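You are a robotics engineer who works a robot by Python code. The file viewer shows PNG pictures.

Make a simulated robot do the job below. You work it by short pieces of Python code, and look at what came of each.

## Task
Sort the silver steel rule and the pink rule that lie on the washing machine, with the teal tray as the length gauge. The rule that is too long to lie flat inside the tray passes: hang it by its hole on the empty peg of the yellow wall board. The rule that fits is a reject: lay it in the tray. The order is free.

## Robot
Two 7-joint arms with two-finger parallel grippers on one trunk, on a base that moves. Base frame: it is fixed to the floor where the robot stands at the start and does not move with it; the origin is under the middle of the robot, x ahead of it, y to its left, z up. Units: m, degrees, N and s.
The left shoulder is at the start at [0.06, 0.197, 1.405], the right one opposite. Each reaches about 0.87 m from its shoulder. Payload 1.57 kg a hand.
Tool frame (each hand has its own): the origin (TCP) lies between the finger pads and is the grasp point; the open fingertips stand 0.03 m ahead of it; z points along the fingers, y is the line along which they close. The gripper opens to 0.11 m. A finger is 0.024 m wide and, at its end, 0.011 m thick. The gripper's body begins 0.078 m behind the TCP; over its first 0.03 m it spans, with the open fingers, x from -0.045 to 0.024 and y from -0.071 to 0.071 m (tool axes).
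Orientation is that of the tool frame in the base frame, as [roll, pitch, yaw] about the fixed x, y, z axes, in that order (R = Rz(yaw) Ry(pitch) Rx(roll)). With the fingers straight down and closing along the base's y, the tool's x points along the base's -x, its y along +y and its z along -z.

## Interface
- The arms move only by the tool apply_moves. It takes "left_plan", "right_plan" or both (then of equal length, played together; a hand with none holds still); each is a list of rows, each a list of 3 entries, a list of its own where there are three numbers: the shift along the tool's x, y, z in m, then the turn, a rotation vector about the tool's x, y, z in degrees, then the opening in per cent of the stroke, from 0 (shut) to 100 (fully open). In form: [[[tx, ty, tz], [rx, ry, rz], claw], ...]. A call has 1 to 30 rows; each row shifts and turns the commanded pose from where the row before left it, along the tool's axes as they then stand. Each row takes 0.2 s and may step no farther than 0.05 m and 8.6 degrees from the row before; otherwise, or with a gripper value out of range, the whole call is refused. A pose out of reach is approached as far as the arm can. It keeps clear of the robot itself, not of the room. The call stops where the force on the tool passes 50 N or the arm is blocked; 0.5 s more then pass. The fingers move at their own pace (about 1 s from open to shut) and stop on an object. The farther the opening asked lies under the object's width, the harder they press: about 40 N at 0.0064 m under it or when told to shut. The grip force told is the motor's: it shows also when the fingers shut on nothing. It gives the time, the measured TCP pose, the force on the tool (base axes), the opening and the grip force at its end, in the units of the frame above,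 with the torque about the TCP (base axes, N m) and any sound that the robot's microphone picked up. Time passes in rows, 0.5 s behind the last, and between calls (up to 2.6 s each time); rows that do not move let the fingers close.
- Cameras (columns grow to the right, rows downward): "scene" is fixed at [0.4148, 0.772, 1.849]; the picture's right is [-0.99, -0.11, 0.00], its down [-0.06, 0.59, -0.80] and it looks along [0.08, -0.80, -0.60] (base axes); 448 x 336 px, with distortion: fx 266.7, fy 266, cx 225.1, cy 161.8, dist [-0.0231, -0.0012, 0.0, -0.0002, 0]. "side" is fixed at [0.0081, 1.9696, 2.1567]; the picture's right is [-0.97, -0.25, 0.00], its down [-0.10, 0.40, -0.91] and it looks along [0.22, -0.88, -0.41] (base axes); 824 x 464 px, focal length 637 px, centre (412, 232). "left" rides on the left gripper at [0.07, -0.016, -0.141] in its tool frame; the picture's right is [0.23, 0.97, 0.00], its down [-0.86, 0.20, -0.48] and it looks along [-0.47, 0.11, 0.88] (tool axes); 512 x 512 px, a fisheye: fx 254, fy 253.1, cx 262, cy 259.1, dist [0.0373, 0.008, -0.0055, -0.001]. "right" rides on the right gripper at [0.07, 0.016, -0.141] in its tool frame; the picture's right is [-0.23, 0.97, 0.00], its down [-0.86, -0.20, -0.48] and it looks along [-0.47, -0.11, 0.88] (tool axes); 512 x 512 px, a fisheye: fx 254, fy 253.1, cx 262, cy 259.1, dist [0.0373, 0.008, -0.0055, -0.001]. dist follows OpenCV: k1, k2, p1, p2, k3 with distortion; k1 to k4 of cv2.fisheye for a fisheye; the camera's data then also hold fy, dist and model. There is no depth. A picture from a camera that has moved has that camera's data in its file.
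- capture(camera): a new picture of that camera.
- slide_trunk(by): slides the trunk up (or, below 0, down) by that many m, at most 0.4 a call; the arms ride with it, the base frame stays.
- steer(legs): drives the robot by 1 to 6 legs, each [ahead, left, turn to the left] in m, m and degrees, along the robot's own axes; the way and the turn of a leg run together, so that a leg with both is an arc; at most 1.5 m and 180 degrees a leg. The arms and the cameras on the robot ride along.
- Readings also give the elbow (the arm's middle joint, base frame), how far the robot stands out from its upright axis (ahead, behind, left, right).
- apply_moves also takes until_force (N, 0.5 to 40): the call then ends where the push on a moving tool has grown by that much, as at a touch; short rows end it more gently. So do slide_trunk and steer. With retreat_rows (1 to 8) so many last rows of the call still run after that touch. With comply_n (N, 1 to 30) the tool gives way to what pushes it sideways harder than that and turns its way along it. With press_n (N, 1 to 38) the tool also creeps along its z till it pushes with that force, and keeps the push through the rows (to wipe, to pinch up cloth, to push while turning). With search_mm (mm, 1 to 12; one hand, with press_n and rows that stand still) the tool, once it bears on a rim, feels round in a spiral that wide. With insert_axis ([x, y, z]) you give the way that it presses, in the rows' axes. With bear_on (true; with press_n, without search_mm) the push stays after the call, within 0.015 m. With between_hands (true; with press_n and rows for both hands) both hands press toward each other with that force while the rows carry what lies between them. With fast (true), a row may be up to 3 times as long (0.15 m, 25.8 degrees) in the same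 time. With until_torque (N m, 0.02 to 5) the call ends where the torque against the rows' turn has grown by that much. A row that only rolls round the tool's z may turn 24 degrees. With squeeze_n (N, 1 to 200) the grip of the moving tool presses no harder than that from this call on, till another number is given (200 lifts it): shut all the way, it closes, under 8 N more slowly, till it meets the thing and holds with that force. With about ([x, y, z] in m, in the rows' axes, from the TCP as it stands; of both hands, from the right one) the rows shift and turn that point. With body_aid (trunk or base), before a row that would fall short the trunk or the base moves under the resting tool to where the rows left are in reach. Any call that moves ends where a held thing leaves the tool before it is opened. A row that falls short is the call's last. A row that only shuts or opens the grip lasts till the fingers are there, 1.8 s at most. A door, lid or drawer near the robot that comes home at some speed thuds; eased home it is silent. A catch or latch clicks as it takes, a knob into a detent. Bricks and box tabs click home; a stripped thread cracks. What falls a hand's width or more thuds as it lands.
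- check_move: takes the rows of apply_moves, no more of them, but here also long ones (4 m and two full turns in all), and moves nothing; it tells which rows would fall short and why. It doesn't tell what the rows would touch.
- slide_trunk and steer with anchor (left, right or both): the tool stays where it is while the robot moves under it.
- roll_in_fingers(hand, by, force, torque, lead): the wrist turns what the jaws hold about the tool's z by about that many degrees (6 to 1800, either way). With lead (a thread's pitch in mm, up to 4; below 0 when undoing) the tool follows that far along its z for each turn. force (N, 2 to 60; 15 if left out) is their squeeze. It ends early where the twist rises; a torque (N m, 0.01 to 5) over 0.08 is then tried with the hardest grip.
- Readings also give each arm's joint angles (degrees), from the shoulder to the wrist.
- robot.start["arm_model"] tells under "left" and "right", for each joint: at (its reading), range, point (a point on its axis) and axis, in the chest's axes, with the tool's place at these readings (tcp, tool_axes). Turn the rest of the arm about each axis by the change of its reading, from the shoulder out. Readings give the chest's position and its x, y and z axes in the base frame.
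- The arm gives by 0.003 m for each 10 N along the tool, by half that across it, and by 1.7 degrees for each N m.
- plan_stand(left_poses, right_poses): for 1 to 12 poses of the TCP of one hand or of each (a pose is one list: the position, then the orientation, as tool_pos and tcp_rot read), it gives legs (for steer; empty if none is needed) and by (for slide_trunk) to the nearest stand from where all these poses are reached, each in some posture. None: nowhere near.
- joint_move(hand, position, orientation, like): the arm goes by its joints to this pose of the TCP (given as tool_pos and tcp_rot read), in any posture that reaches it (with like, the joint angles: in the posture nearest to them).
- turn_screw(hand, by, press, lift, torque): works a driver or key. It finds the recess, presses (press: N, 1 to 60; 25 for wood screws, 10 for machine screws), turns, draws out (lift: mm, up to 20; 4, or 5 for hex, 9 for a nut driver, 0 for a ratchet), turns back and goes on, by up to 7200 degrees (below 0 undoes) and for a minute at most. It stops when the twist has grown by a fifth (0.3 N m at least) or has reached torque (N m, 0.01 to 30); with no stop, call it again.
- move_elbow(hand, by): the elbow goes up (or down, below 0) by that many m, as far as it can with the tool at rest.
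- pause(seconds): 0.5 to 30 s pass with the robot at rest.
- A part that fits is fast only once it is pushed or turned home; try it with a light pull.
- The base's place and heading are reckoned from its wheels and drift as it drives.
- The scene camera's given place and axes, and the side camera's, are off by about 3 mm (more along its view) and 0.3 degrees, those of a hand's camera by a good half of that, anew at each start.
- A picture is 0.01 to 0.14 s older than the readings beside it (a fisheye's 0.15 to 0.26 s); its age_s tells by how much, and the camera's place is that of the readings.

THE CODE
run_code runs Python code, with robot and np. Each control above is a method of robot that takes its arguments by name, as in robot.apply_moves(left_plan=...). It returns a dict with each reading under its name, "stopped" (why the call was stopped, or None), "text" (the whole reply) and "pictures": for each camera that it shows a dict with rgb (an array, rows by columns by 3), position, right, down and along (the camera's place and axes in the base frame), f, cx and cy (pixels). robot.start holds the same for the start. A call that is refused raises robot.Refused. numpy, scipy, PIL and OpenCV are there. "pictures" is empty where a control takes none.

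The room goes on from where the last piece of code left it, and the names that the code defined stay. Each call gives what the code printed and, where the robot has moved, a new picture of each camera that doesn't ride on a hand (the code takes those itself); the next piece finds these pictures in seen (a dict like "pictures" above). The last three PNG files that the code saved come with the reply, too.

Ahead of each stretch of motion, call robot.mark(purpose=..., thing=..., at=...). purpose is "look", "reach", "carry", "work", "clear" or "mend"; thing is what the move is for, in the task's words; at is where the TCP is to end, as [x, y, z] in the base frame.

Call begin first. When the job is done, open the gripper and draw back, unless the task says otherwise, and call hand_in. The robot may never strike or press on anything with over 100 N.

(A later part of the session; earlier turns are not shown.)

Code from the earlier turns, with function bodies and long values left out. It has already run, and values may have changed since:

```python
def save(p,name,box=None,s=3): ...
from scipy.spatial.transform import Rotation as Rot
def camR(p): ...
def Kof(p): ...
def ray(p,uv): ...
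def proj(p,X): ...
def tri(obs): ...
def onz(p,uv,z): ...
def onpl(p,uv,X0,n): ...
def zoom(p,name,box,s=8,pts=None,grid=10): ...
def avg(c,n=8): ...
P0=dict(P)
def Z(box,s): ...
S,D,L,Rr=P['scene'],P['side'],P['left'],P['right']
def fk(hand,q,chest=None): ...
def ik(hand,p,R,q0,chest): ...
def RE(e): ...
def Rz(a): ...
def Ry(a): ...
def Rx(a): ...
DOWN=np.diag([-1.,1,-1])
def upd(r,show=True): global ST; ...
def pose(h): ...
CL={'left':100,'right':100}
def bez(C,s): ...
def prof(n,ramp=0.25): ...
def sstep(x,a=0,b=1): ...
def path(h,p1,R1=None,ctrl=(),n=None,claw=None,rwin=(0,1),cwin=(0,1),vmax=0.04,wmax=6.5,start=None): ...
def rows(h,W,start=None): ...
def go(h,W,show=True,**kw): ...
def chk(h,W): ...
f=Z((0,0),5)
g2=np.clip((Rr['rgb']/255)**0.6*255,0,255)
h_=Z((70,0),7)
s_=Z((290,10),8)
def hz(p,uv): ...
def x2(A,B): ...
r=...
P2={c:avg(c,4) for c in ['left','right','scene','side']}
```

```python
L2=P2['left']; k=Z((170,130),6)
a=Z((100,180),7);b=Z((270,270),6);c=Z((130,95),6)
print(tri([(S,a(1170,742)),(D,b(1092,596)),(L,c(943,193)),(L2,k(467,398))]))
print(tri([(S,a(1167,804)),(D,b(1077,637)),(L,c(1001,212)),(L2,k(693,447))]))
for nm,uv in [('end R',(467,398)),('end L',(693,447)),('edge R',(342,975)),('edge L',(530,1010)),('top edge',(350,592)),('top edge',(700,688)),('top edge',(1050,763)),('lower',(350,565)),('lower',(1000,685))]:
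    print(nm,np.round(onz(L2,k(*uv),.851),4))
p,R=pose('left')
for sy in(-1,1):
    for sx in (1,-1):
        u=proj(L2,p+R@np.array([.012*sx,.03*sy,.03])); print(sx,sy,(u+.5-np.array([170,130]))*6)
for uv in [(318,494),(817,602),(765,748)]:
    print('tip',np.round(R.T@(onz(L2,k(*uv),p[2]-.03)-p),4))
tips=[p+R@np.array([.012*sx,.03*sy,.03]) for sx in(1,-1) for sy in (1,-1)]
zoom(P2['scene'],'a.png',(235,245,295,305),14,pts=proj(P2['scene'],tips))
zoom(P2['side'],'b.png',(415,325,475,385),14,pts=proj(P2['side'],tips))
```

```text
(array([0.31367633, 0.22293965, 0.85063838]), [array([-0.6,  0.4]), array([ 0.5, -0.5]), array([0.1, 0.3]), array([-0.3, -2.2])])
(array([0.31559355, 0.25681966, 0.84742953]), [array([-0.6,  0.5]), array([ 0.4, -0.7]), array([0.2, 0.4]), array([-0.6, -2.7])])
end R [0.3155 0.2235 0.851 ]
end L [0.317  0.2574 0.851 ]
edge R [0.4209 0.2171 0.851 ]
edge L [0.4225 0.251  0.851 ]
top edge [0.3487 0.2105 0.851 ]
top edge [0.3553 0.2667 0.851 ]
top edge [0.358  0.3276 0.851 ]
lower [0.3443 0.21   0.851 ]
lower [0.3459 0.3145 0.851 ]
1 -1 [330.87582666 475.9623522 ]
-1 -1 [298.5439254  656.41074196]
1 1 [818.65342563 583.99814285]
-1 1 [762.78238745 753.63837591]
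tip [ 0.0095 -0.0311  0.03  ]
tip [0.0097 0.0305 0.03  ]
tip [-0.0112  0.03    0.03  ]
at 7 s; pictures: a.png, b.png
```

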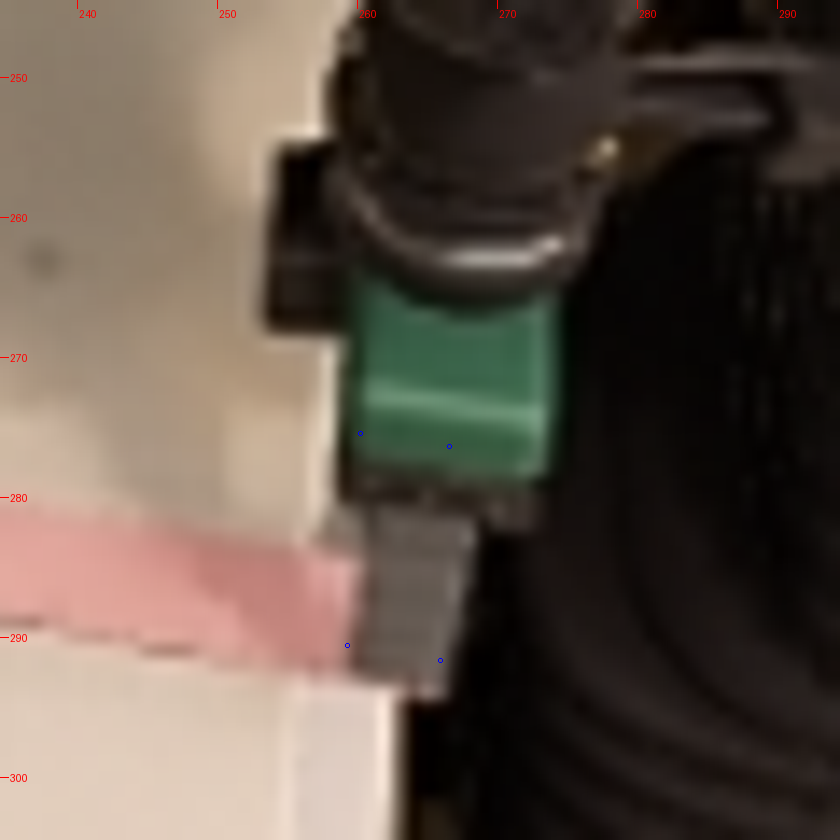

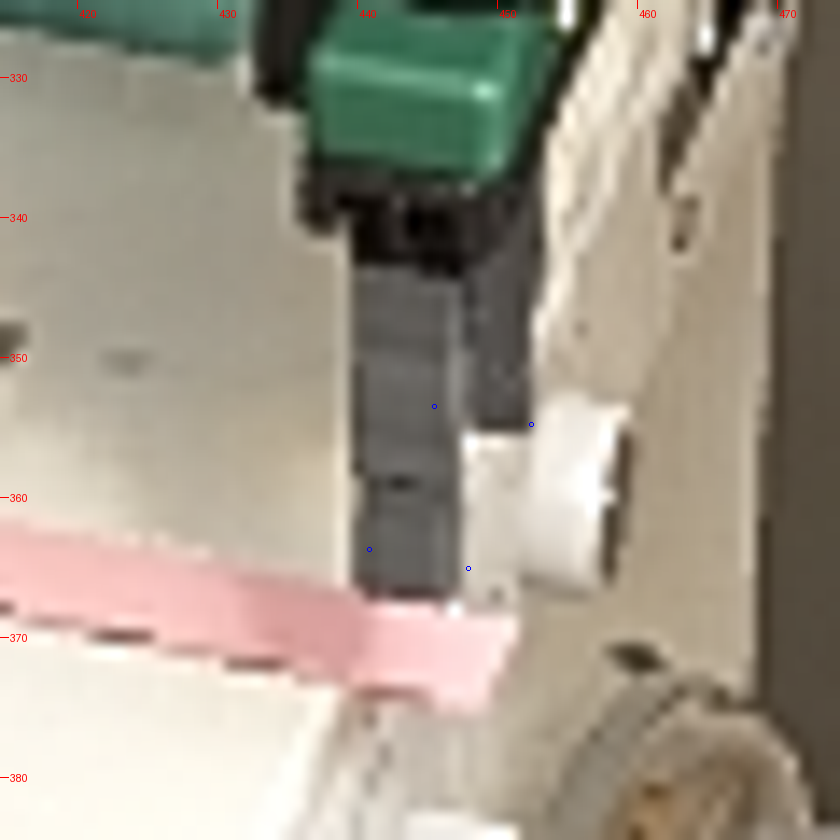

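```python
Rp=Rz(-3.46)@DOWN
W=path('left',[.3285,.2397,.872],Rp,n=5,claw=45)
r=go('left',W,show=False); print(r['stopped'],r['left_tool_pos'],r['left_contact_force'])
if not r['stopped'] and abs(r['left_contact_force'][2])<4:
    r=upd(robot.apply_moves(left_plan=[[[0,0,0],[0,0,0],0]],squeeze_n=20)); CL['left']=0
P3={c:avg(c,4) for c in ['left','scene','side']}
zoom(P3['left'],'a.png',(170,150,350,330),5)
zoom(P3['side'],'b.png',(375,325,475,395),10)
```

```text
None [0.3278, 0.2393, 0.8705] [0.7, -0.2, -0.3]
t: 9.6
left_tool_pos: [0.3275, 0.2393, 0.871]
left_tcp_rot: [-179.8, 0.2, 176.4]
left_contact_force: [0.3, -0.3, 0.4]
left_mean force: [0.12, 0.24, 0.21]
left_moment: [0.0, -0.08, -0.01]
left_finger_gap: 0.0327
left_gripper_force: 18.4
left_joint angles: [9.5, 50.0, 0.4, 135.1, 1.7, -5.3, -14.5]
left_elbow: [0.317, 0.2392, 1.4254]
right_tool_pos: [0.3498, -0.1522, 1.487]
right_tcp_rot: [180.0, -0.1, 180.0]
right_contact_force: [0.3, -0.2, 0.0]
right_mean force: [-0.14, 0.08, 0.11]
right_moment: [-0.01, -0.01, 0.0]
right_finger_gap: 0.1101
right_gripper_force: 0.1
right_joint angles: [-15.8, -1.9, -6.7, 66.6, -0.3, 115.2, 9.0]
right_elbow: [0.0848, -0.1906, 1.568]
left joints allow a turn about the tool's z of: [240.0, -280.0]
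trunk travel left (down, up): [-0.75, 0.24]
robot x, y, heading: [-0.0007, 0.0023, -0.0]
stands out: [0.4, 0.289, 0.297, 0.279]
chest position: [0.002, 0.0004, 1.2531]
chest axes: [[1.0, 0.0, -0.0016], [0.0, 1.0, -0.0004], [0.0016, 0.0004, 1.0]]
at 10 s; pictures: scene, side, a.png, b.png
```

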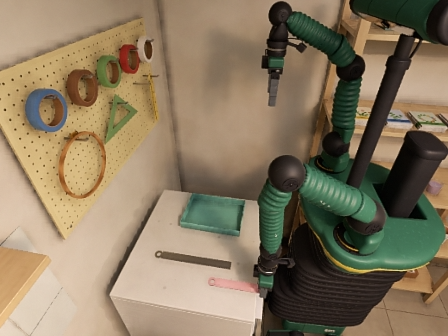

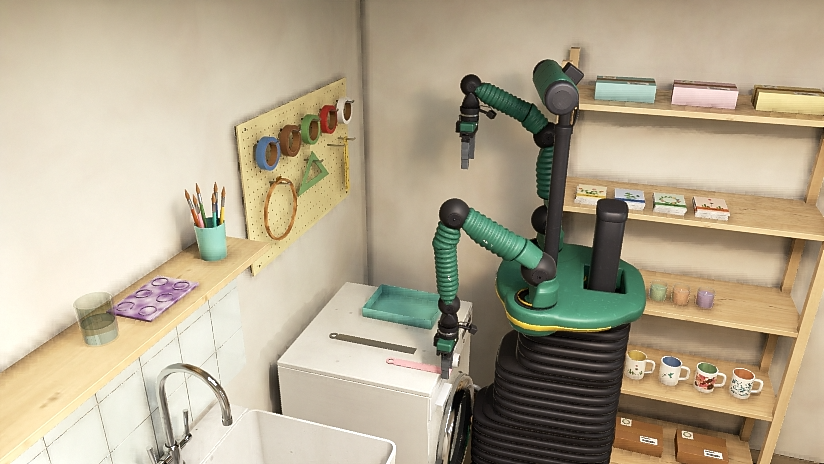

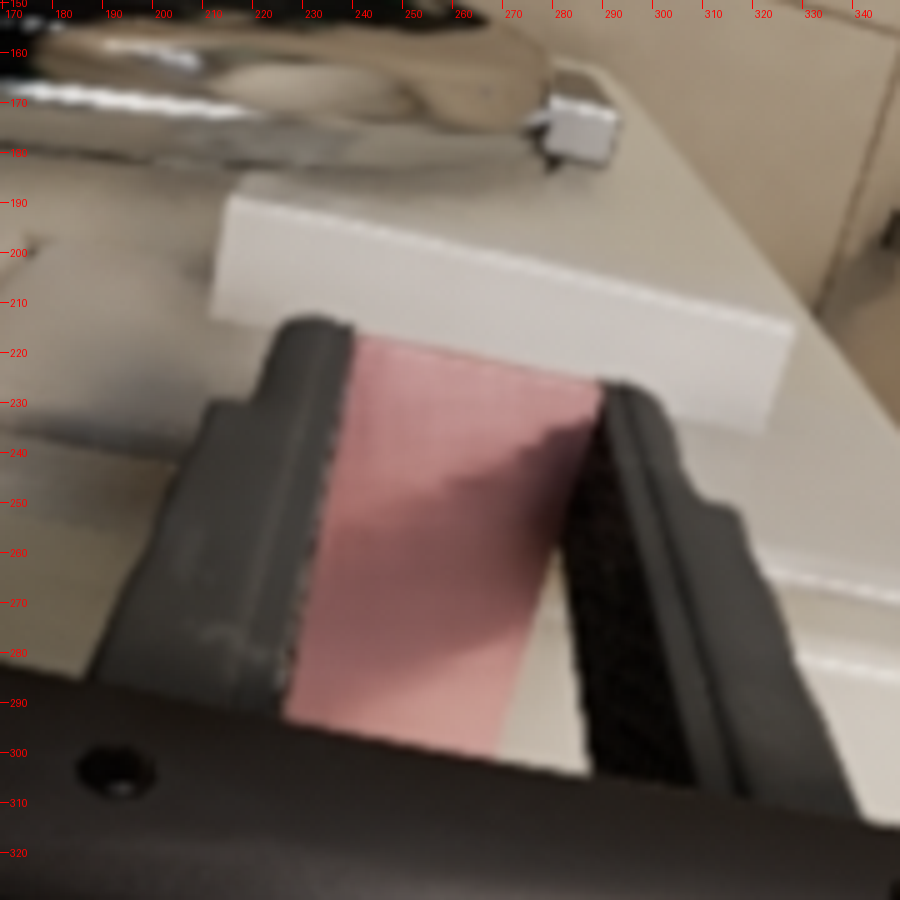

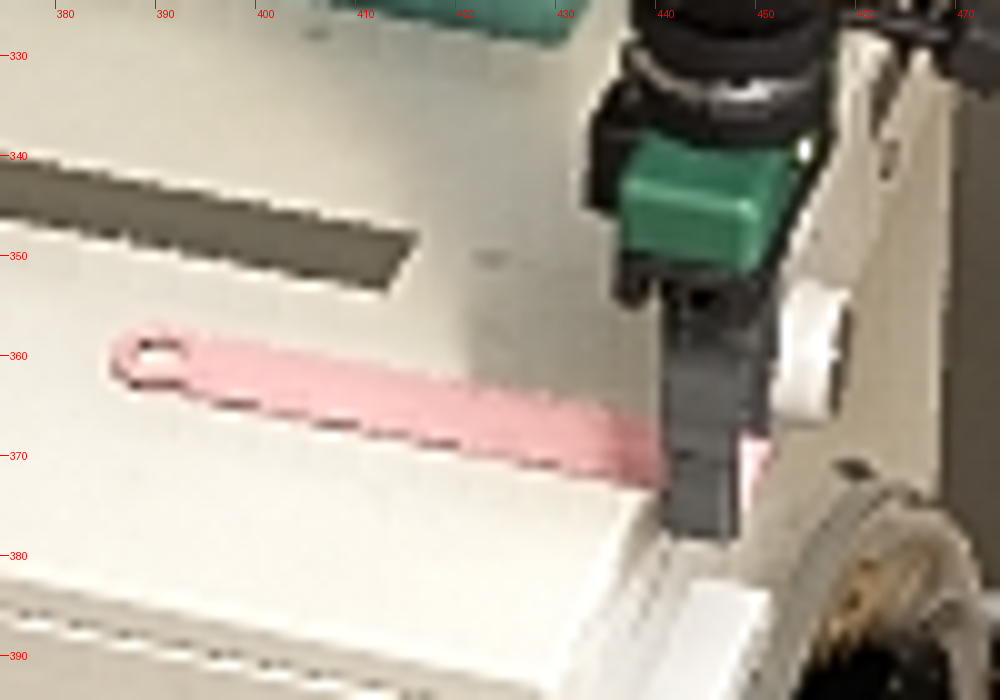

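```python
L3=P3['left']; k3=Z((170,150),5)
print(tri([(L2,k(467,398)),(L3,k3(354,331))]),tri([(L2,k(693,447)),(L3,k3(604,385))]))
robot.mark(purpose='carry',thing='pink rule',at=[.464,-.100,.885])
Rt=Rz(-4.9)@Ry(2)@DOWN
W=path('left',[.464,-.100,.945],Rt,ctrl=[[.328,.239,1.0],[.44,-.04,.99],[.464,-.1,.99]],vmax=.035,rwin=(.25,1))
chk('left',W)
r=go('left',W)
P4={c:avg(c,4) for c in ['left','right','scene','side']}
zoom(P4['left'],'a.png',(0,0,512,512),2,grid=50)
zoom(P4['side'],'b.png',(320,240,480,380),7)
zoom(P4['right'],'c.png',(180,80,420,320),4,grid=20)
```

```text
(array([0.31802967, 0.22206236, 0.84004368]), [array([-1.4, -0.6]), array([1.7, 0.7])]) (array([0.32093218, 0.25899014, 0.83680513]), [array([-0.4,  0.1]), array([ 0.5, -0.1])])
15 every row is in reach
t: 12.2
left_tool_pos: [0.4138, 0.0252, 0.9821]
left_tcp_rot: [179.8, -1.3, 175.8]
left_contact_force: [-0.3, -0.6, -0.6]
left_moment: [-0.01, -0.01, 0.02]
left_finger_gap: 0.0108
left_gripper_force: 0.2
left_joint angles: [-28.2, 37.4, -2.8, 113.9, 4.1, 30.0, 18.2]
left_elbow: [0.2524, 0.0956, 1.4811]
right_tool_pos: [0.35, -0.1534, 1.4849]
right_tcp_rot: [180.0, -0.1, 180.0]
right_contact_force: [-0.4, -0.2, 0.0]
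right_moment: [-0.02, -0.01, 0.03]
right_finger_gap: 0.1101
right_gripper_force: 0.0
right_joint angles: [-15.8, -1.9, -6.7, 66.5, -0.3, 115.3, 9.0]
right_elbow: [0.0863, -0.194, 1.5687]
left joints allow a turn about the tool's z of: [240.0, 0.0]
trunk travel left (down, up): [-0.75, 0.24]
robot x, y, heading: [-0.0007, 0.0023, -0.0]
stands out: [0.473, 0.289, 0.287, 0.28]
chest position: [0.0026, -0.0018, 1.2541]
chest axes: [[1.0, -0.0001, -0.0016], [0.0001, 1.0, 0.0004], [0.0016, -0.0004, 1.0]]
heard: thud
stopped in row 10 (left hand): the held thing left the tool; the commanded pose is now the measured one
at 12 s; pictures: scene, side, a.png, b.png, c.png
```

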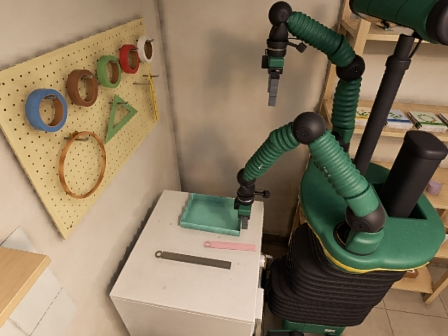

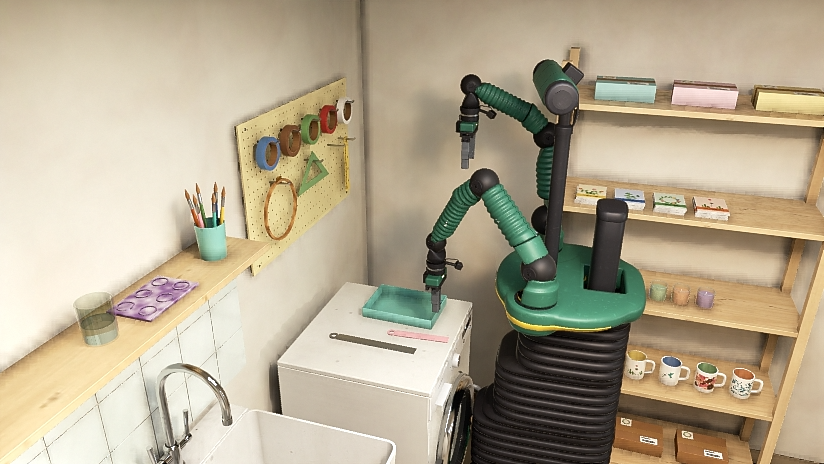

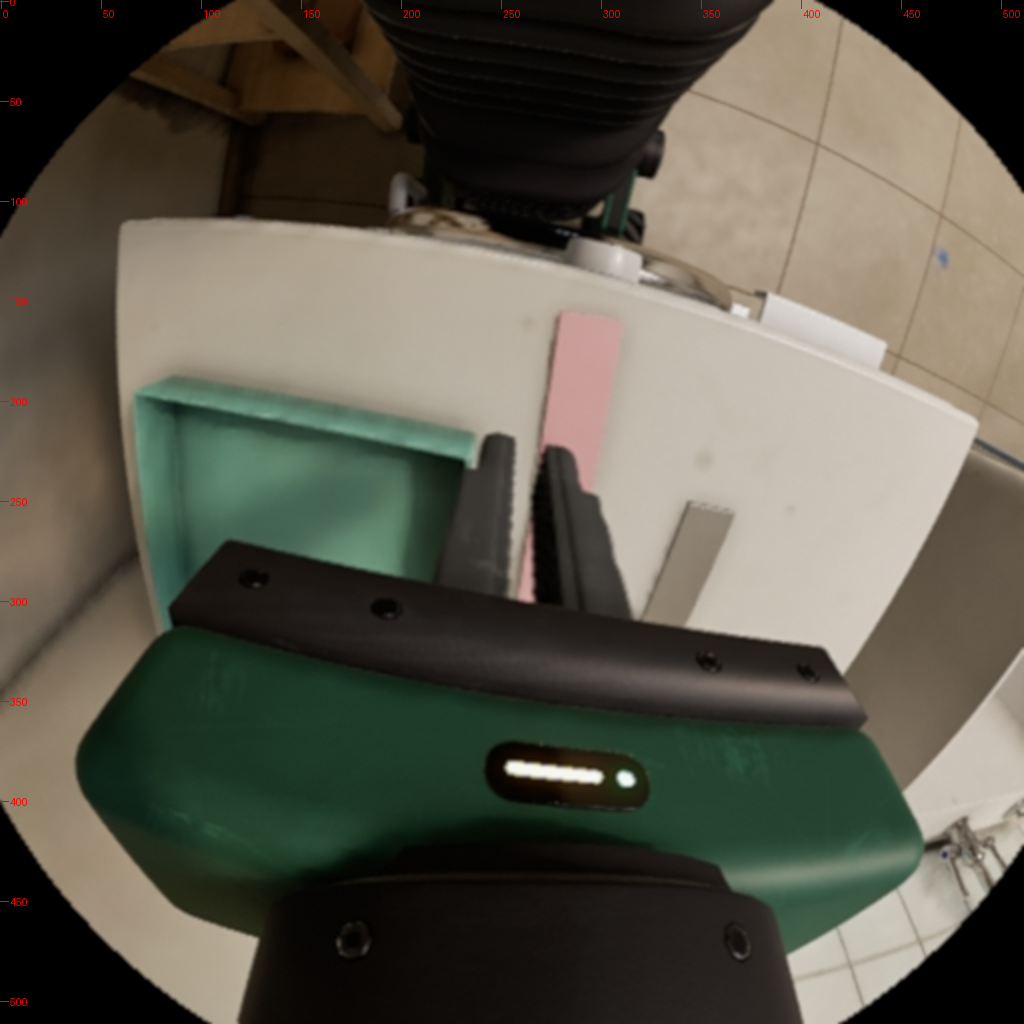

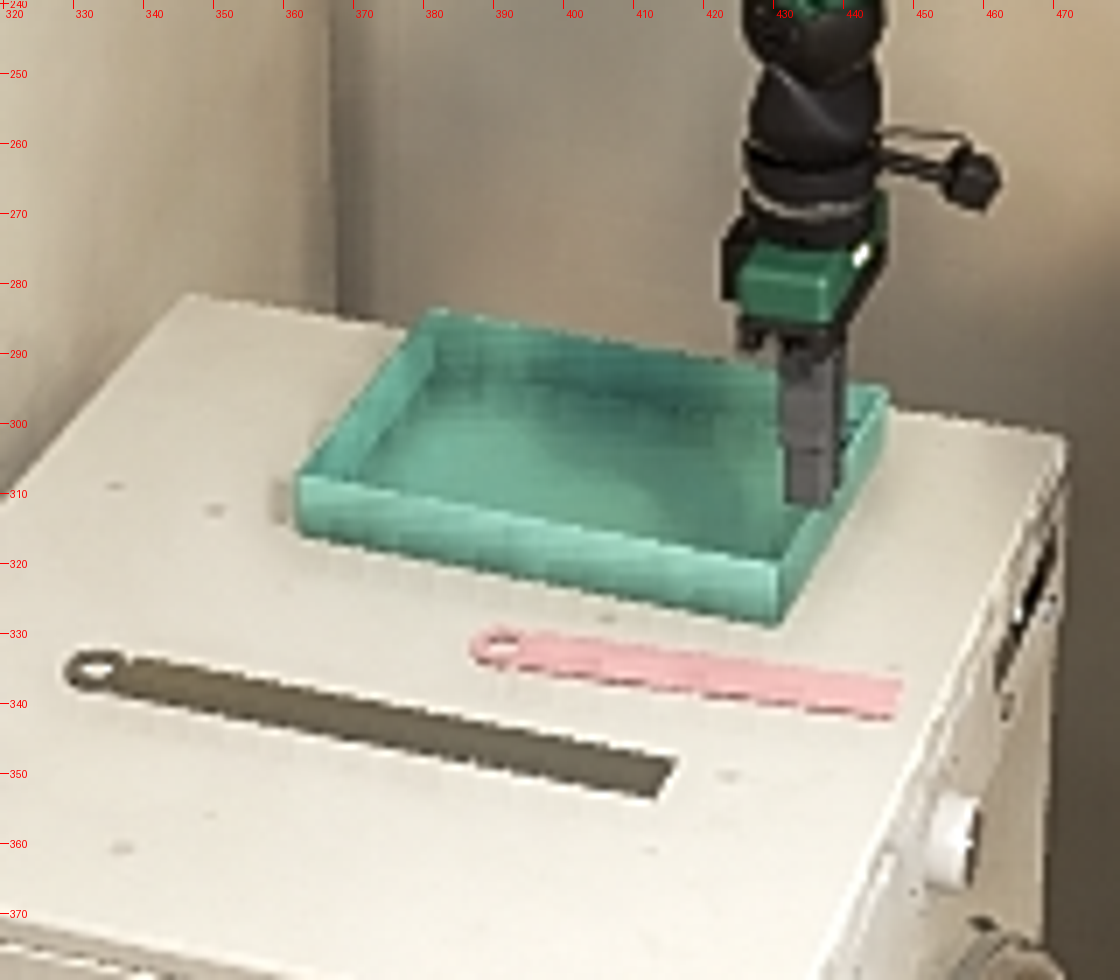

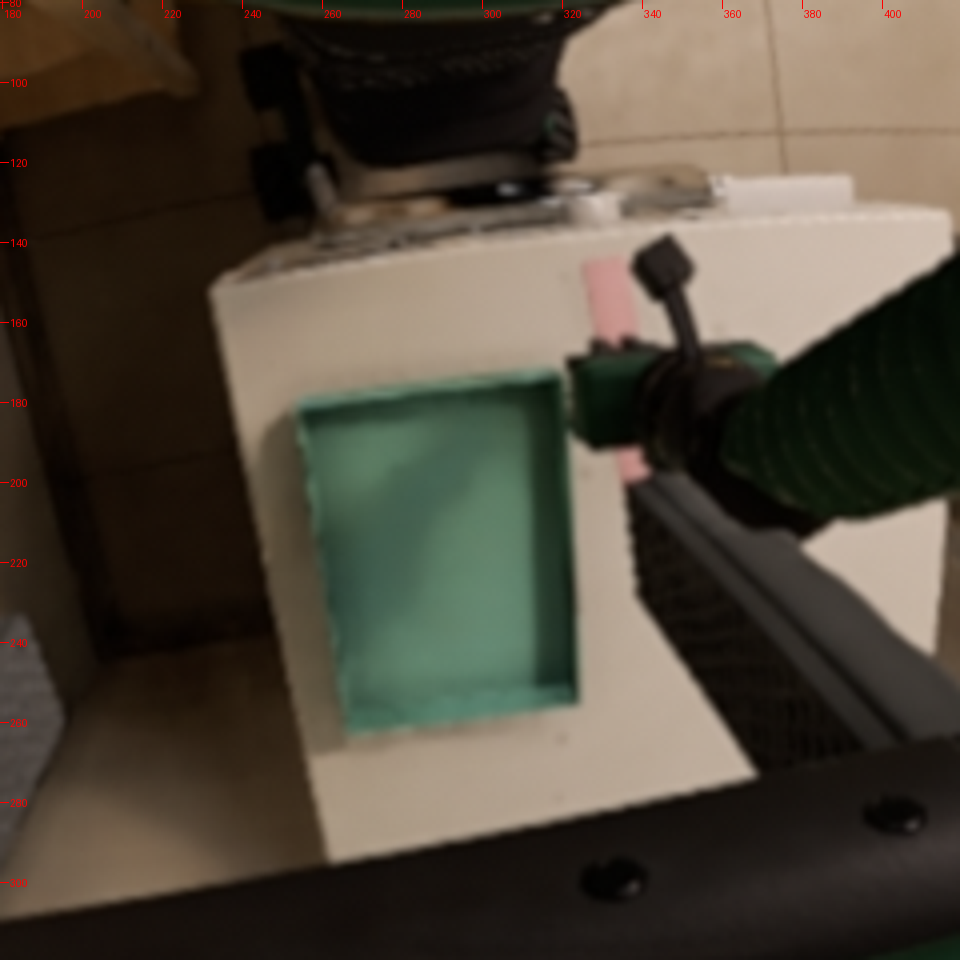

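```python
L4=P4['left']
zoom(L4,'a.png',(220,110,400,330),5)
zoom(P4['scene'],'b.png',(140,180,280,300),8)
zoom(np.abs(P4['side']['rgb']-P0['side']['rgb'])*3,'c.png',(270,270,490,410),5)
```

```text
at 12 s; pictures: a.png, b.png, c.png
```

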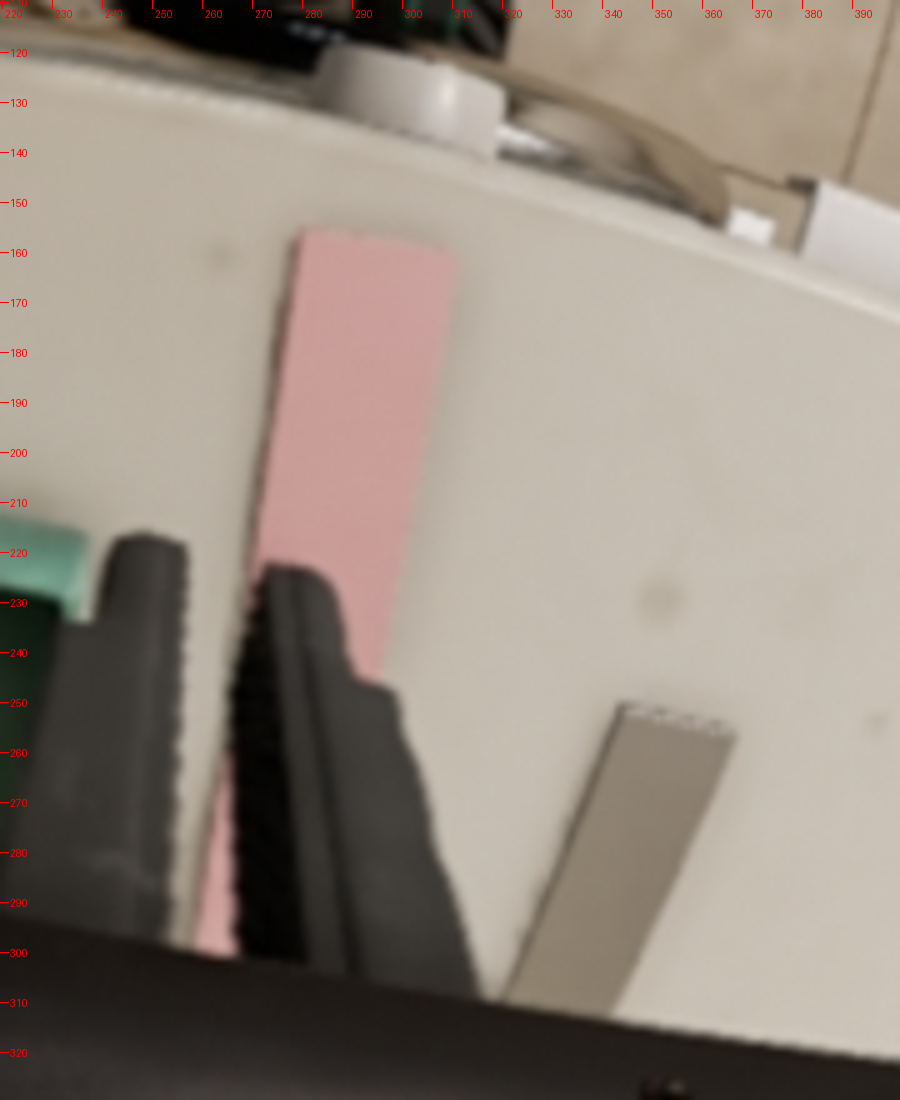

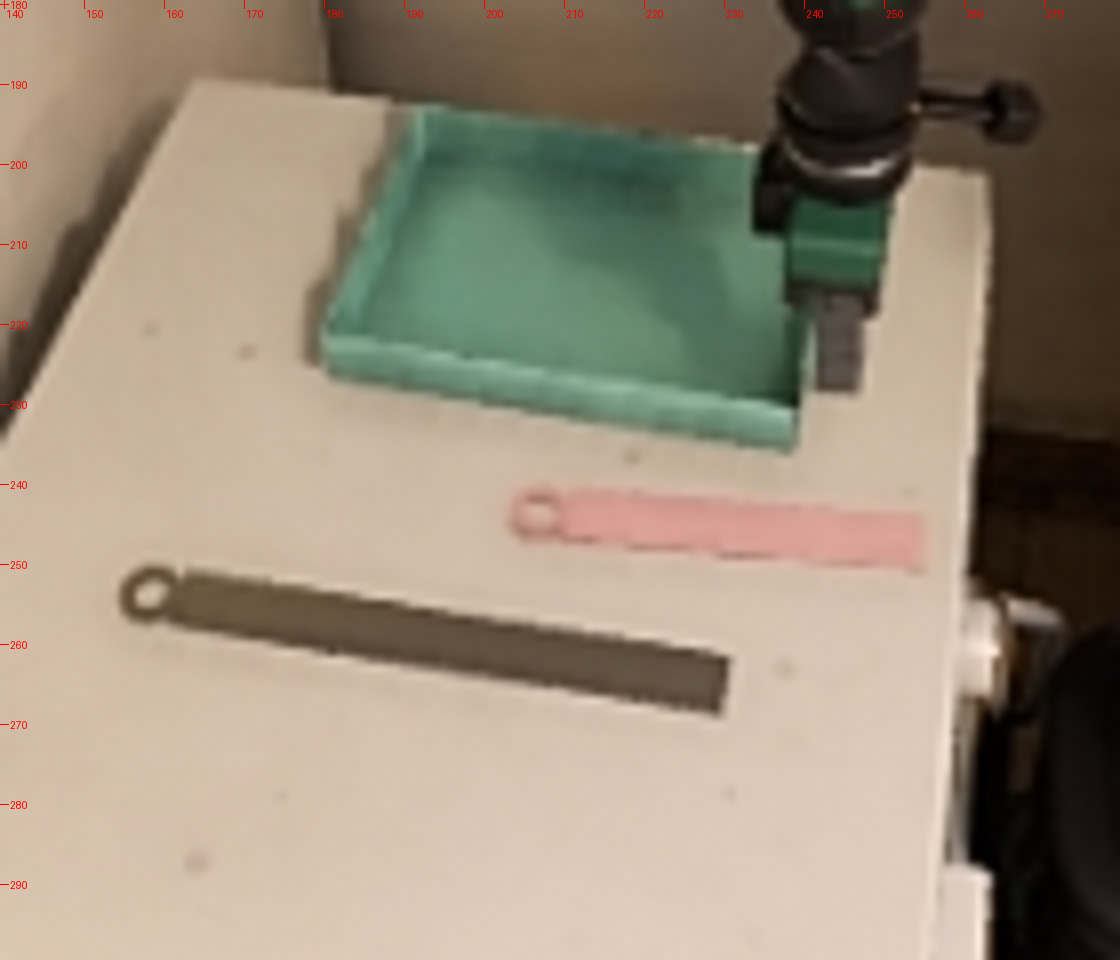

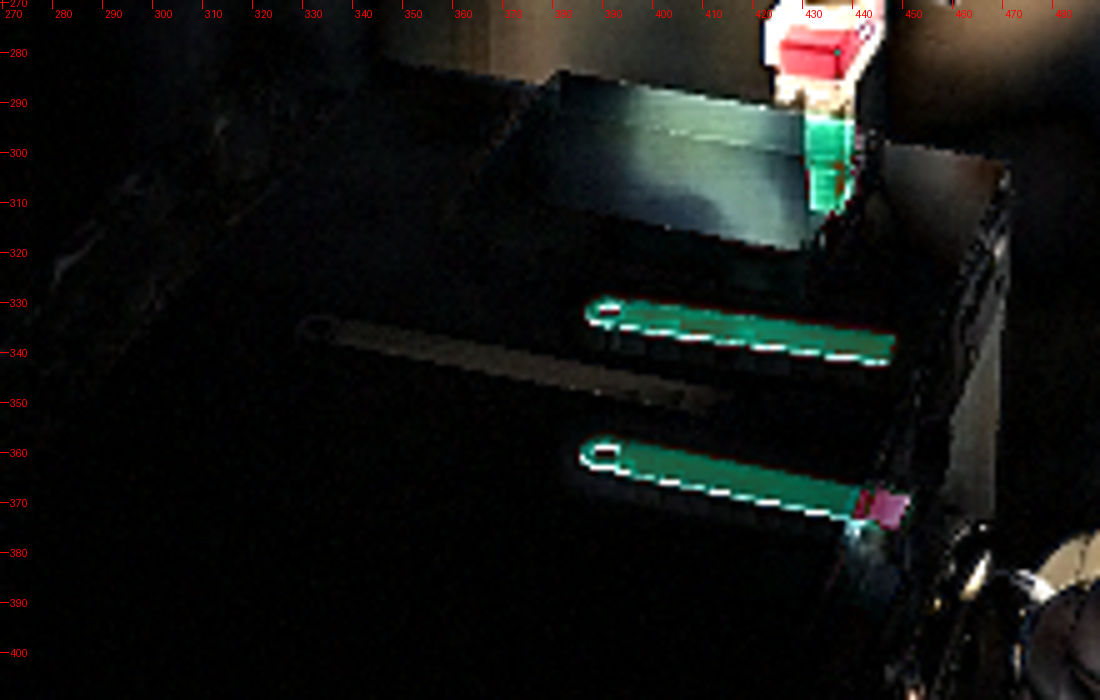

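```python
k4=Z((220,110),5); a4=Z((140,180),8); b4=Z((320,240),7)
print('pink end R',tri([(L4,k4(301,230)),(S,a4(926,515)),(D,b4(905,680))]))
print('pink end L',tri([(L4,k4(460,252)),(S,a4(925,572)),(D,b4(895,716))]))
print('pink hole',onz(S,a4(540,514),.851),onz(D,b4(502,646),.851))
print('steel end R',tri([(L4,k4(621,708)),(S,a(918,574)),(D,b(881,470)),(L,c(723,411))]))
print('steel end L',tri([(L4,k4(738,734)),(S,a(912,626)),(D,b(862,506)),(L,c(780,427))]))
for nm,uv in [('pR',(301,230)),('pL',(460,252)),('pR2',(196,945)),('sR',(621,708)),('sL',(738,734)),('sR2',(503,1000)),('sL2',(610,1018)),('edge',(20,55)),('edge',(300,105)),('edge',(620,195)),('edge',(880,285))]:
    print(nm,np.round(onz(L4,k4(*uv),.852),4))
print('knob front centre',tri([(L2,(124,167)),(D,b(1132,543)),(P4['scene'],a4(1000,645))]))
print('knob',[np.round(onz(L4,k4(*uv),z),3) for uv,z in [((325,50),.78),((505,92),.78),((420,60),.805)]])
zoom(P4['side'],'a.png',(420,230,680,464),4,grid=20)
```

```text
pink end R (array([0.36115693, 0.03642484, 0.85153582]), [array([-0.4, -2. ]), array([-0.6,  0.6]), array([ 0.2, -0.6])])
pink end L (array([0.36007859, 0.07112252, 0.85088712]), [array([-0.1, -1.5]), array([-0.3,  0.3]), array([ 0. , -0.3])])
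pink hole [0.57177485 0.05461915 0.851     ] [0.57315082 0.06070563 0.851     ]
steel end R (array([0.45974721, 0.13436212, 0.85172327]), [array([-0.9, -0.9]), array([-0.1,  0.5]), array([-0.1, -0.7]), array([ 0.2, -0. ])])
steel end L (array([0.46169414, 0.16824295, 0.85019116]), [array([-1.2, -1.5]), array([-0.5,  0.6]), array([ 0.2, -1. ]), array([0.5, 0. ])])
pR [0.3632 0.0371 0.852 ]
pL [0.3616 0.0713 0.852 ]
pR2 [0.5459 0.0426 0.852 ]
sR [0.4607 0.1358 0.852 ]
sL [0.4628 0.1697 0.852 ]
sR2 [0.5533 0.1304 0.852 ]
sL2 [0.5564 0.1643 0.852 ]
edge [ 0.3349 -0.0257  0.852 ]
edge [0.3371 0.0325 0.852 ]
edge [0.3419 0.1032 0.852 ]
edge [0.3459 0.1701 0.852 ]
knob front centre (array([0.31622063, 0.06581416, 0.77757575]), [array([-0.4, -1.4]), array([ 0.9, -0.7]), array([-1. ,  0.7])])
knob [array([0.319, 0.042, 0.78 ]), array([0.32, 0.09, 0.78]), array([0.319, 0.062, 0.805])]
at 12 s; pictures: a.png
```

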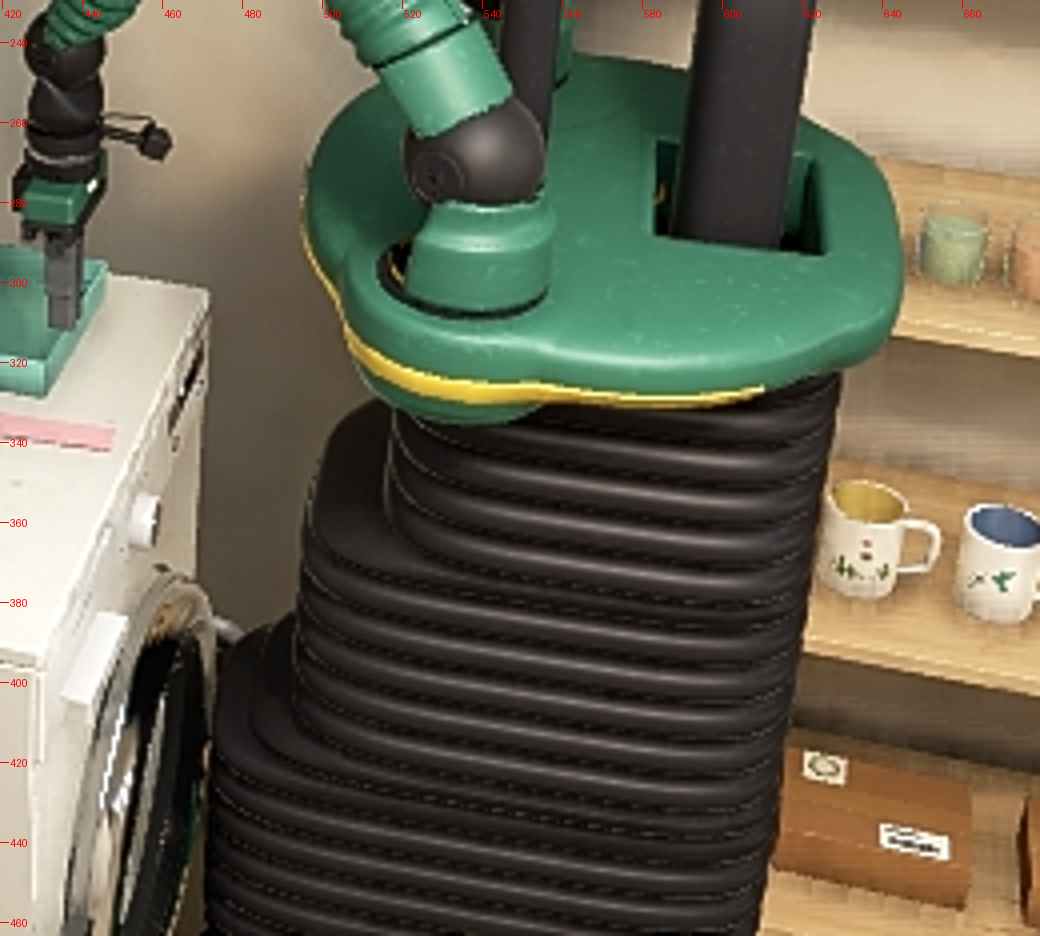

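```python
def Rpinch(yaw,s=1):
    z=np.array([np.cos(np.radians(yaw)),np.sin(np.radians(yaw)),0]); y=np.array([0,0,s*1.]); return np.c_[np.cross(y,z),y,z]
def eul(R): return [float(x) for x in Rot.from_matrix(R).as_euler('xyz',degrees=True)]
def P6(p,R): return [float(x) for x in p]+eul(R)
def hang(H,th,Lh=.285,yaw=-3.5):
    R=Rz(yaw)@Ry(-(90-th))@Rpinch(0); return np.array(H)-R[:,2]*Lh,R
poses={'pink':(np.array([.285,.047,.852]),Rpinch(60)),
'pinkplace':(np.array([.47,-.11,.885]),Rz(-5)@Rx(-65)@Rpinch(60)),
'steel':(np.array([.30,.161,.852]),Rpinch(-3.3)),
'hang30':hang([.88,-.275,1.45],30),'hang25':hang([.88,-.275,1.45],25)}
for k_,(p,R) in poses.items():
    print(k_,robot.plan_stand(right_poses=[P6(p,R)])['text'])
print(robot.plan_stand(right_poses=[P6(*poses[k_]) for k_ in ['pink','pinkplace','steel']])['text'])
q0=[-20,70,0,80,0,-40,90]
for d_,cz in [(0.2,1.25),(0.2,1.1),(0.25,1.1),(0.25,1.0),(0,1.1),(0,1.0)]:
    print(d_,cz); ch=[-d_,d_*.1,cz]
    for k_,(p,R) in poses.items():
        if (d_==0)!=k_.startswith('hang'): continue
        best=min([ik('right',p,R,[-20,70,0,80,0,s6,s7],ch) for s6 in(-40,) for s7 in (90,-90)],key=lambda t:t[1]+abs(t[0][4])*.001)
        pts=fk('right',best[0],ch)[2]
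        print('  ',k_,np.round(best[0]),round(best[1],2),np.round(pts[3],2),np.round(pts[5],2))
```

```text
pink legs: [[0.0, 0.075, 0.0]]
by: 0.0
pinkplace legs: []
by: 0.0
steel legs: [[-0.15, 0.075, 0.0]]
by: -0.3
hang30 legs: []
by: -0.2
hang25 legs: None
by: None
legs: [[-0.15, 0.225, 0.0]]
by: -0.2
0.2 1.25
   pink [ -14.  101.  -10.   86.  -44. -102.   93.] 0.0 [ 0.15 -0.11  1.16] [ 0.16 -0.16  0.85]
   pinkplace [ 22.  75.  31.  82.  41.  -1. -49.] 0.0 [ 0.15 -0.28  1.31] [ 0.34 -0.19  1.08]
   steel [-46. 106.  21.  62.  40. -95.  68.] 0.0 [0.05 0.04 1.13] [0.06 0.17 0.85]
0.2 1.1
   pink [ -8.  72.  -5. 115. -54. -98.  88.] 0.0 [ 0.16 -0.14  1.16] [ 0.16 -0.16  0.85]
   pinkplace [ 12.  49.  16.  91.  47.  14. -37.] 0.0 [ 0.11 -0.22  1.28] [ 0.34 -0.19  1.08]
   steel [-110.  107.  -62.   94.  -47.   27. -110.] 0.0 [-0.21  0.11  1.  ] [0.06 0.17 0.85]
0.25 1.1
   pink [ 60. 117.  65. 105.  37.  15. -71.] 0.0 [-0.03 -0.39  0.95] [ 0.16 -0.16  0.85]
   pinkplace [ 23.  62.  37.  75. -21.  19.  18.] 0.0 [ 0.08 -0.27  1.22] [ 0.34 -0.19  1.08]
   steel [-102.  110.  -67.   88.  -46.   24. -111.] 0.0 [-0.22  0.11  0.98] [0.06 0.17 0.85]
0.25 1.0
   pink [ 62. 111.  75. 117.  34.   3. -59.] 0.0 [-0.03 -0.41  0.88] [ 0.16 -0.16  0.85]
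   pinkplace [ 23.  50.  36.  74. -11.  29.  14.] 0.0 [ 0.05 -0.25  1.18] [ 0.34 -0.19  1.08]
   steel [-106.  104.  -76.  100.  -43.   12. -120.] 0.0 [-0.24  0.13  0.92] [0.06 0.17 0.85]
0 1.1
   hang30 [   3.   71.   -7.   60.    5. -101.   95.] 0.0 [ 0.36 -0.22  1.17] [ 0.62 -0.26  0.99]
   hang25 [  5.  87.  -4.  31.   3. -93.  93.] 0.0 [ 0.37 -0.23  1.08] [ 0.66 -0.26  0.97]
0 1.0
   hang30 [  2.  59.  -8.  65.   5. -93.  96.] 0.0 [ 0.34 -0.21  1.13] [ 0.62 -0.26  0.99]
   hang25 [  4.  72.  -5.  43.   3. -89.  94.] 0.0 [ 0.36 -0.22  1.07] [ 0.66 -0.26  0.97]
at 12 s; pictures: scene, side
```

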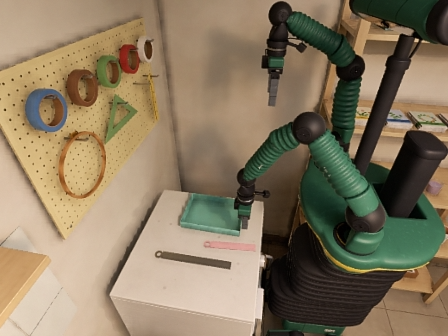

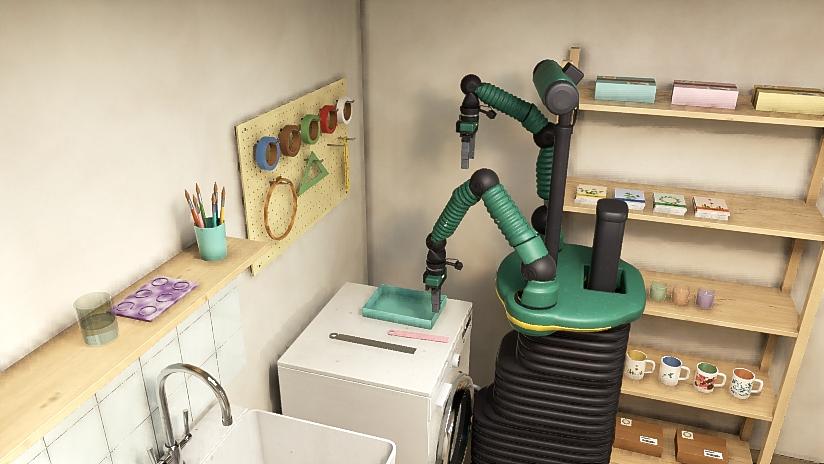

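```python
robot.mark(purpose='mend',thing='pink rule',at=[.364,.054,.883])
Rs=Rz(-3.3)@DOWN
W=path('left',[.466,.0565,.890],Rs,ctrl=[[.466,.0565,.96]],vmax=.03,claw=0)
r=go('left',W,show=False); print(r['stopped'],r['left_tool_pos'],r['left_contact_force'],r['left_finger_gap'])
def drag(h,d,n,F=5):
    p,R=pose(h); d=np.array(d,float)
    W=[(p,R,0)]*5+[(p+d*u,R,0) for u in prof(n)]
    return go(h,W,press_n=F)
if not r['stopped']:
    r=drag('left',[-.102,-.002,0],10)
P5={c:avg(c,4) for c in ['left','scene','side']}
zoom(P5['left'],'a.png',(100,60,420,340),3,grid=20)
zoom(P5['side'],'b.png',(320,280,490,400),7)
```

```text
None [0.467, 0.0561, 0.8891] [0.8, 0.1, 0.9] 0.0
t: 17.7
left_tool_pos: [0.3657, 0.0547, 0.8839]
left_tcp_rot: [179.9, 0.3, 176.8]
left_contact_force: [1.3, 0.6, 7.3]
left_moment: [-0.01, -0.09, -0.01]
left_finger_gap: 0.0
left_gripper_force: 9.1
left_joint angles: [-26.3, 49.3, -1.3, 123.2, 6.3, 7.2, 16.0]
left_elbow: [0.2911, 0.0821, 1.431]
right_tool_pos: [0.3498, -0.1536, 1.485]
right_tcp_rot: [180.0, -0.1, 180.0]
right_contact_force: [0.1, -0.2, -0.6]
right_moment: [0.0, -0.01, -0.03]
right_finger_gap: 0.1101
right_gripper_force: 0.1
right_joint angles: [-15.8, -1.8, -6.7, 66.5, -0.3, 115.3, 9.0]
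right_elbow: [0.0863, -0.194, 1.5687]
left joints allow a turn about the tool's z of: [260.0, -30.0]
trunk travel left (down, up): [-0.75, 0.24]
robot x, y, heading: [-0.0007, 0.0023, -0.0]
stands out: [0.412, 0.289, 0.286, 0.281]
chest position: [0.0025, -0.0017, 1.2536]
chest axes: [[1.0, 0.0, -0.0012], [0.0, 1.0, 0.0006], [0.0012, -0.0006, 1.0]]
at 18 s; pictures: scene, side, a.png, b.png
```

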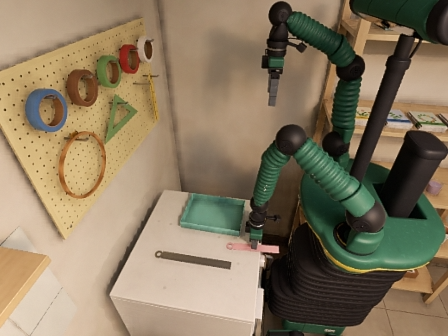

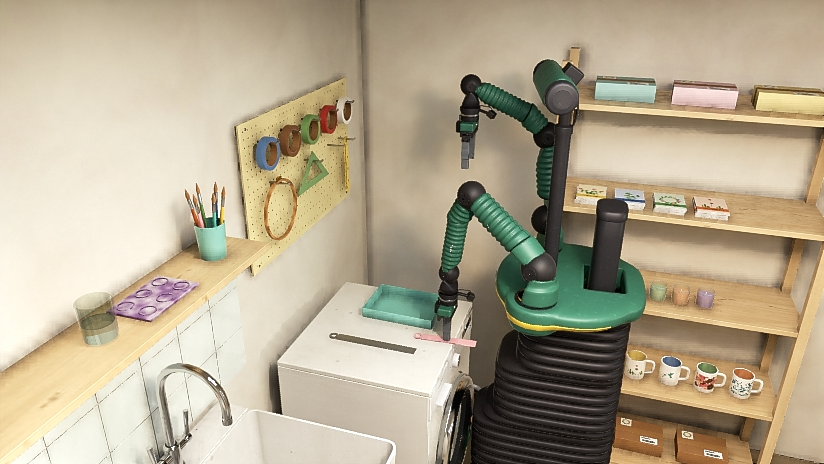

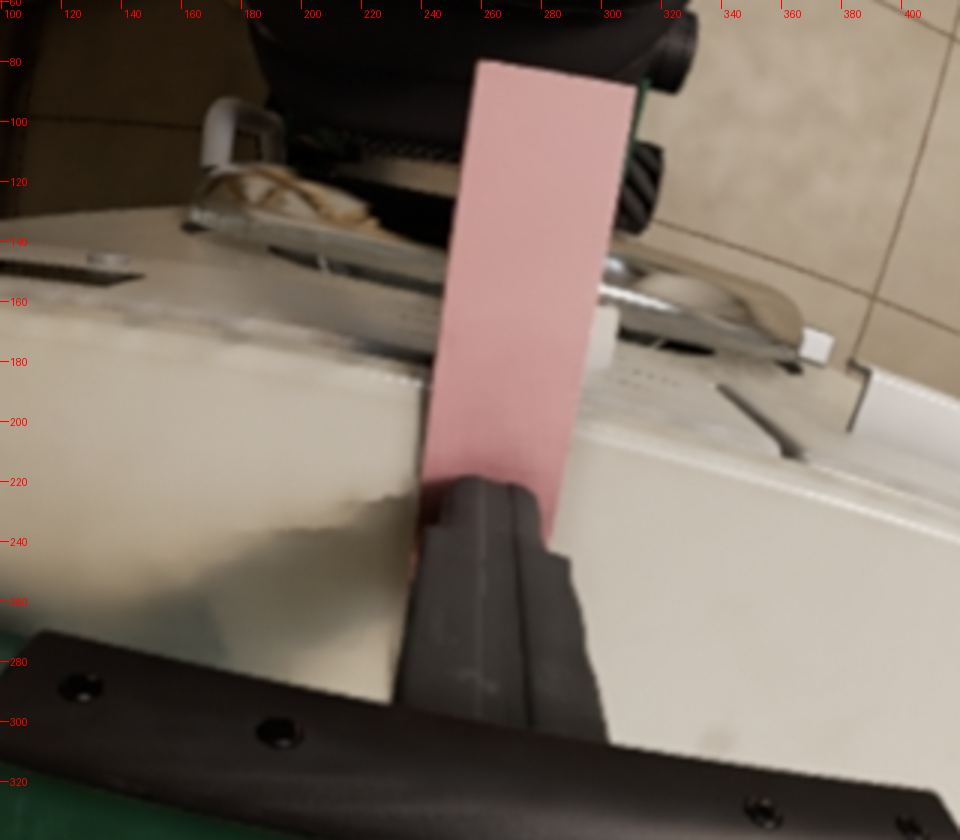

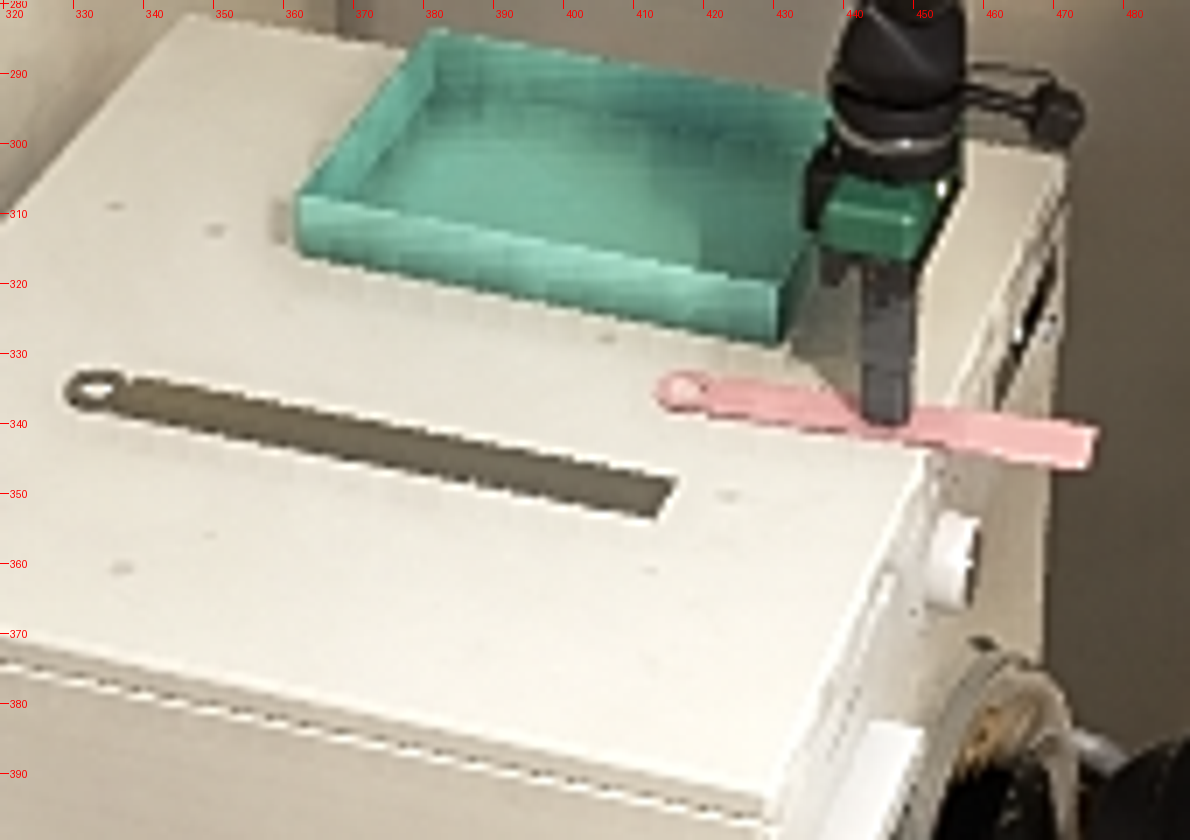

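```python
L5=P5['left']; k5=Z((100,60),3)
for nm,uv in [('pR',(478,59)),('pL',(637,87)),('pR2',(422,480)),('pL2',(560,500)),('edge',(380,372)),('edge',(640,438))]:
    print(nm,np.round(onz(L5,k5(*uv),.853),4))
robot.mark(purpose='reach',thing='silver steel rule',at=[.556,.1465,.883])
W=path('left',[.556,.1465,.891],Rs,ctrl=[[.366,.055,.96],[.556,.1465,.96]],vmax=.035,claw=0)
r=go('left',W,show=False); print(r['stopped'],r['left_tool_pos'],r['left_tcp_rot'],r['left_contact_force'],r['left_finger_gap'])
P6a={c:avg(c,3) for c in ['left']}
if not r['stopped']:
    robot.mark(purpose='work',thing='silver steel rule',at=[.370,.157,.883])
    r=drag('left',[-.186,.0107,0],14)
P6b={c:avg(c,4) for c in ['left','scene','side','right']}
zoom(P6b['left'],'a.png',(100,60,420,340),3,grid=20)
zoom(P6b['side'],'b.png',(320,280,490,400),7)
zoom(P6a['left'],'c.png',(0,0,512,512),2,grid=50)
```

```text
pR [0.2615 0.0337 0.853 ]
pL [0.2606 0.0677 0.853 ]
pR2 [0.3589 0.0369 0.853 ]
pL2 [0.3582 0.0707 0.853 ]
edge [0.3341 0.0236 0.853 ]
edge [0.339  0.0862 0.853 ]
None [0.5522, 0.1451, 0.8893] [179.9, -0.3, 176.7] [0.0, -1.0, -0.4] 0.0
t: 24.5
left_tool_pos: [0.3676, 0.1575, 0.8839]
left_tcp_rot: [-180.0, 0.1, 176.8]
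left_contact_force: [0.8, -0.3, 3.6]
left_moment: [0.01, -0.06, 0.02]
left_finger_gap: 0.0
left_gripper_force: 9.1
left_joint angles: [-7.7, 48.2, -0.2, 128.4, 2.4, 3.3, 1.9]
left_elbow: [0.3131, 0.1641, 1.4382]
right_tool_pos: [0.35, -0.153, 1.4849]
right_tcp_rot: [180.0, -0.1, 180.0]
right_contact_force: [0.1, 0.2, 0.0]
right_moment: [-0.01, -0.03, 0.01]
right_finger_gap: 0.1101
right_gripper_force: 0.0
right_joint angles: [-15.8, -1.9, -6.7, 66.5, -0.3, 115.3, 9.0]
right_elbow: [0.0861, -0.1954, 1.5656]
left joints allow a turn about the tool's z of: [250.0, -210.0]
trunk travel left (down, up): [-0.75, 0.24]
robot x, y, heading: [-0.0007, 0.0023, -0.0]
stands out: [0.414, 0.289, 0.272, 0.28]
chest position: [0.002, -0.0002, 1.2536]
chest axes: [[1.0, 0.0, -0.0015], [0.0, 1.0, 0.0002], [0.0015, -0.0002, 1.0]]
at 25 s; pictures: scene, side, a.png, b.png, c.png
```

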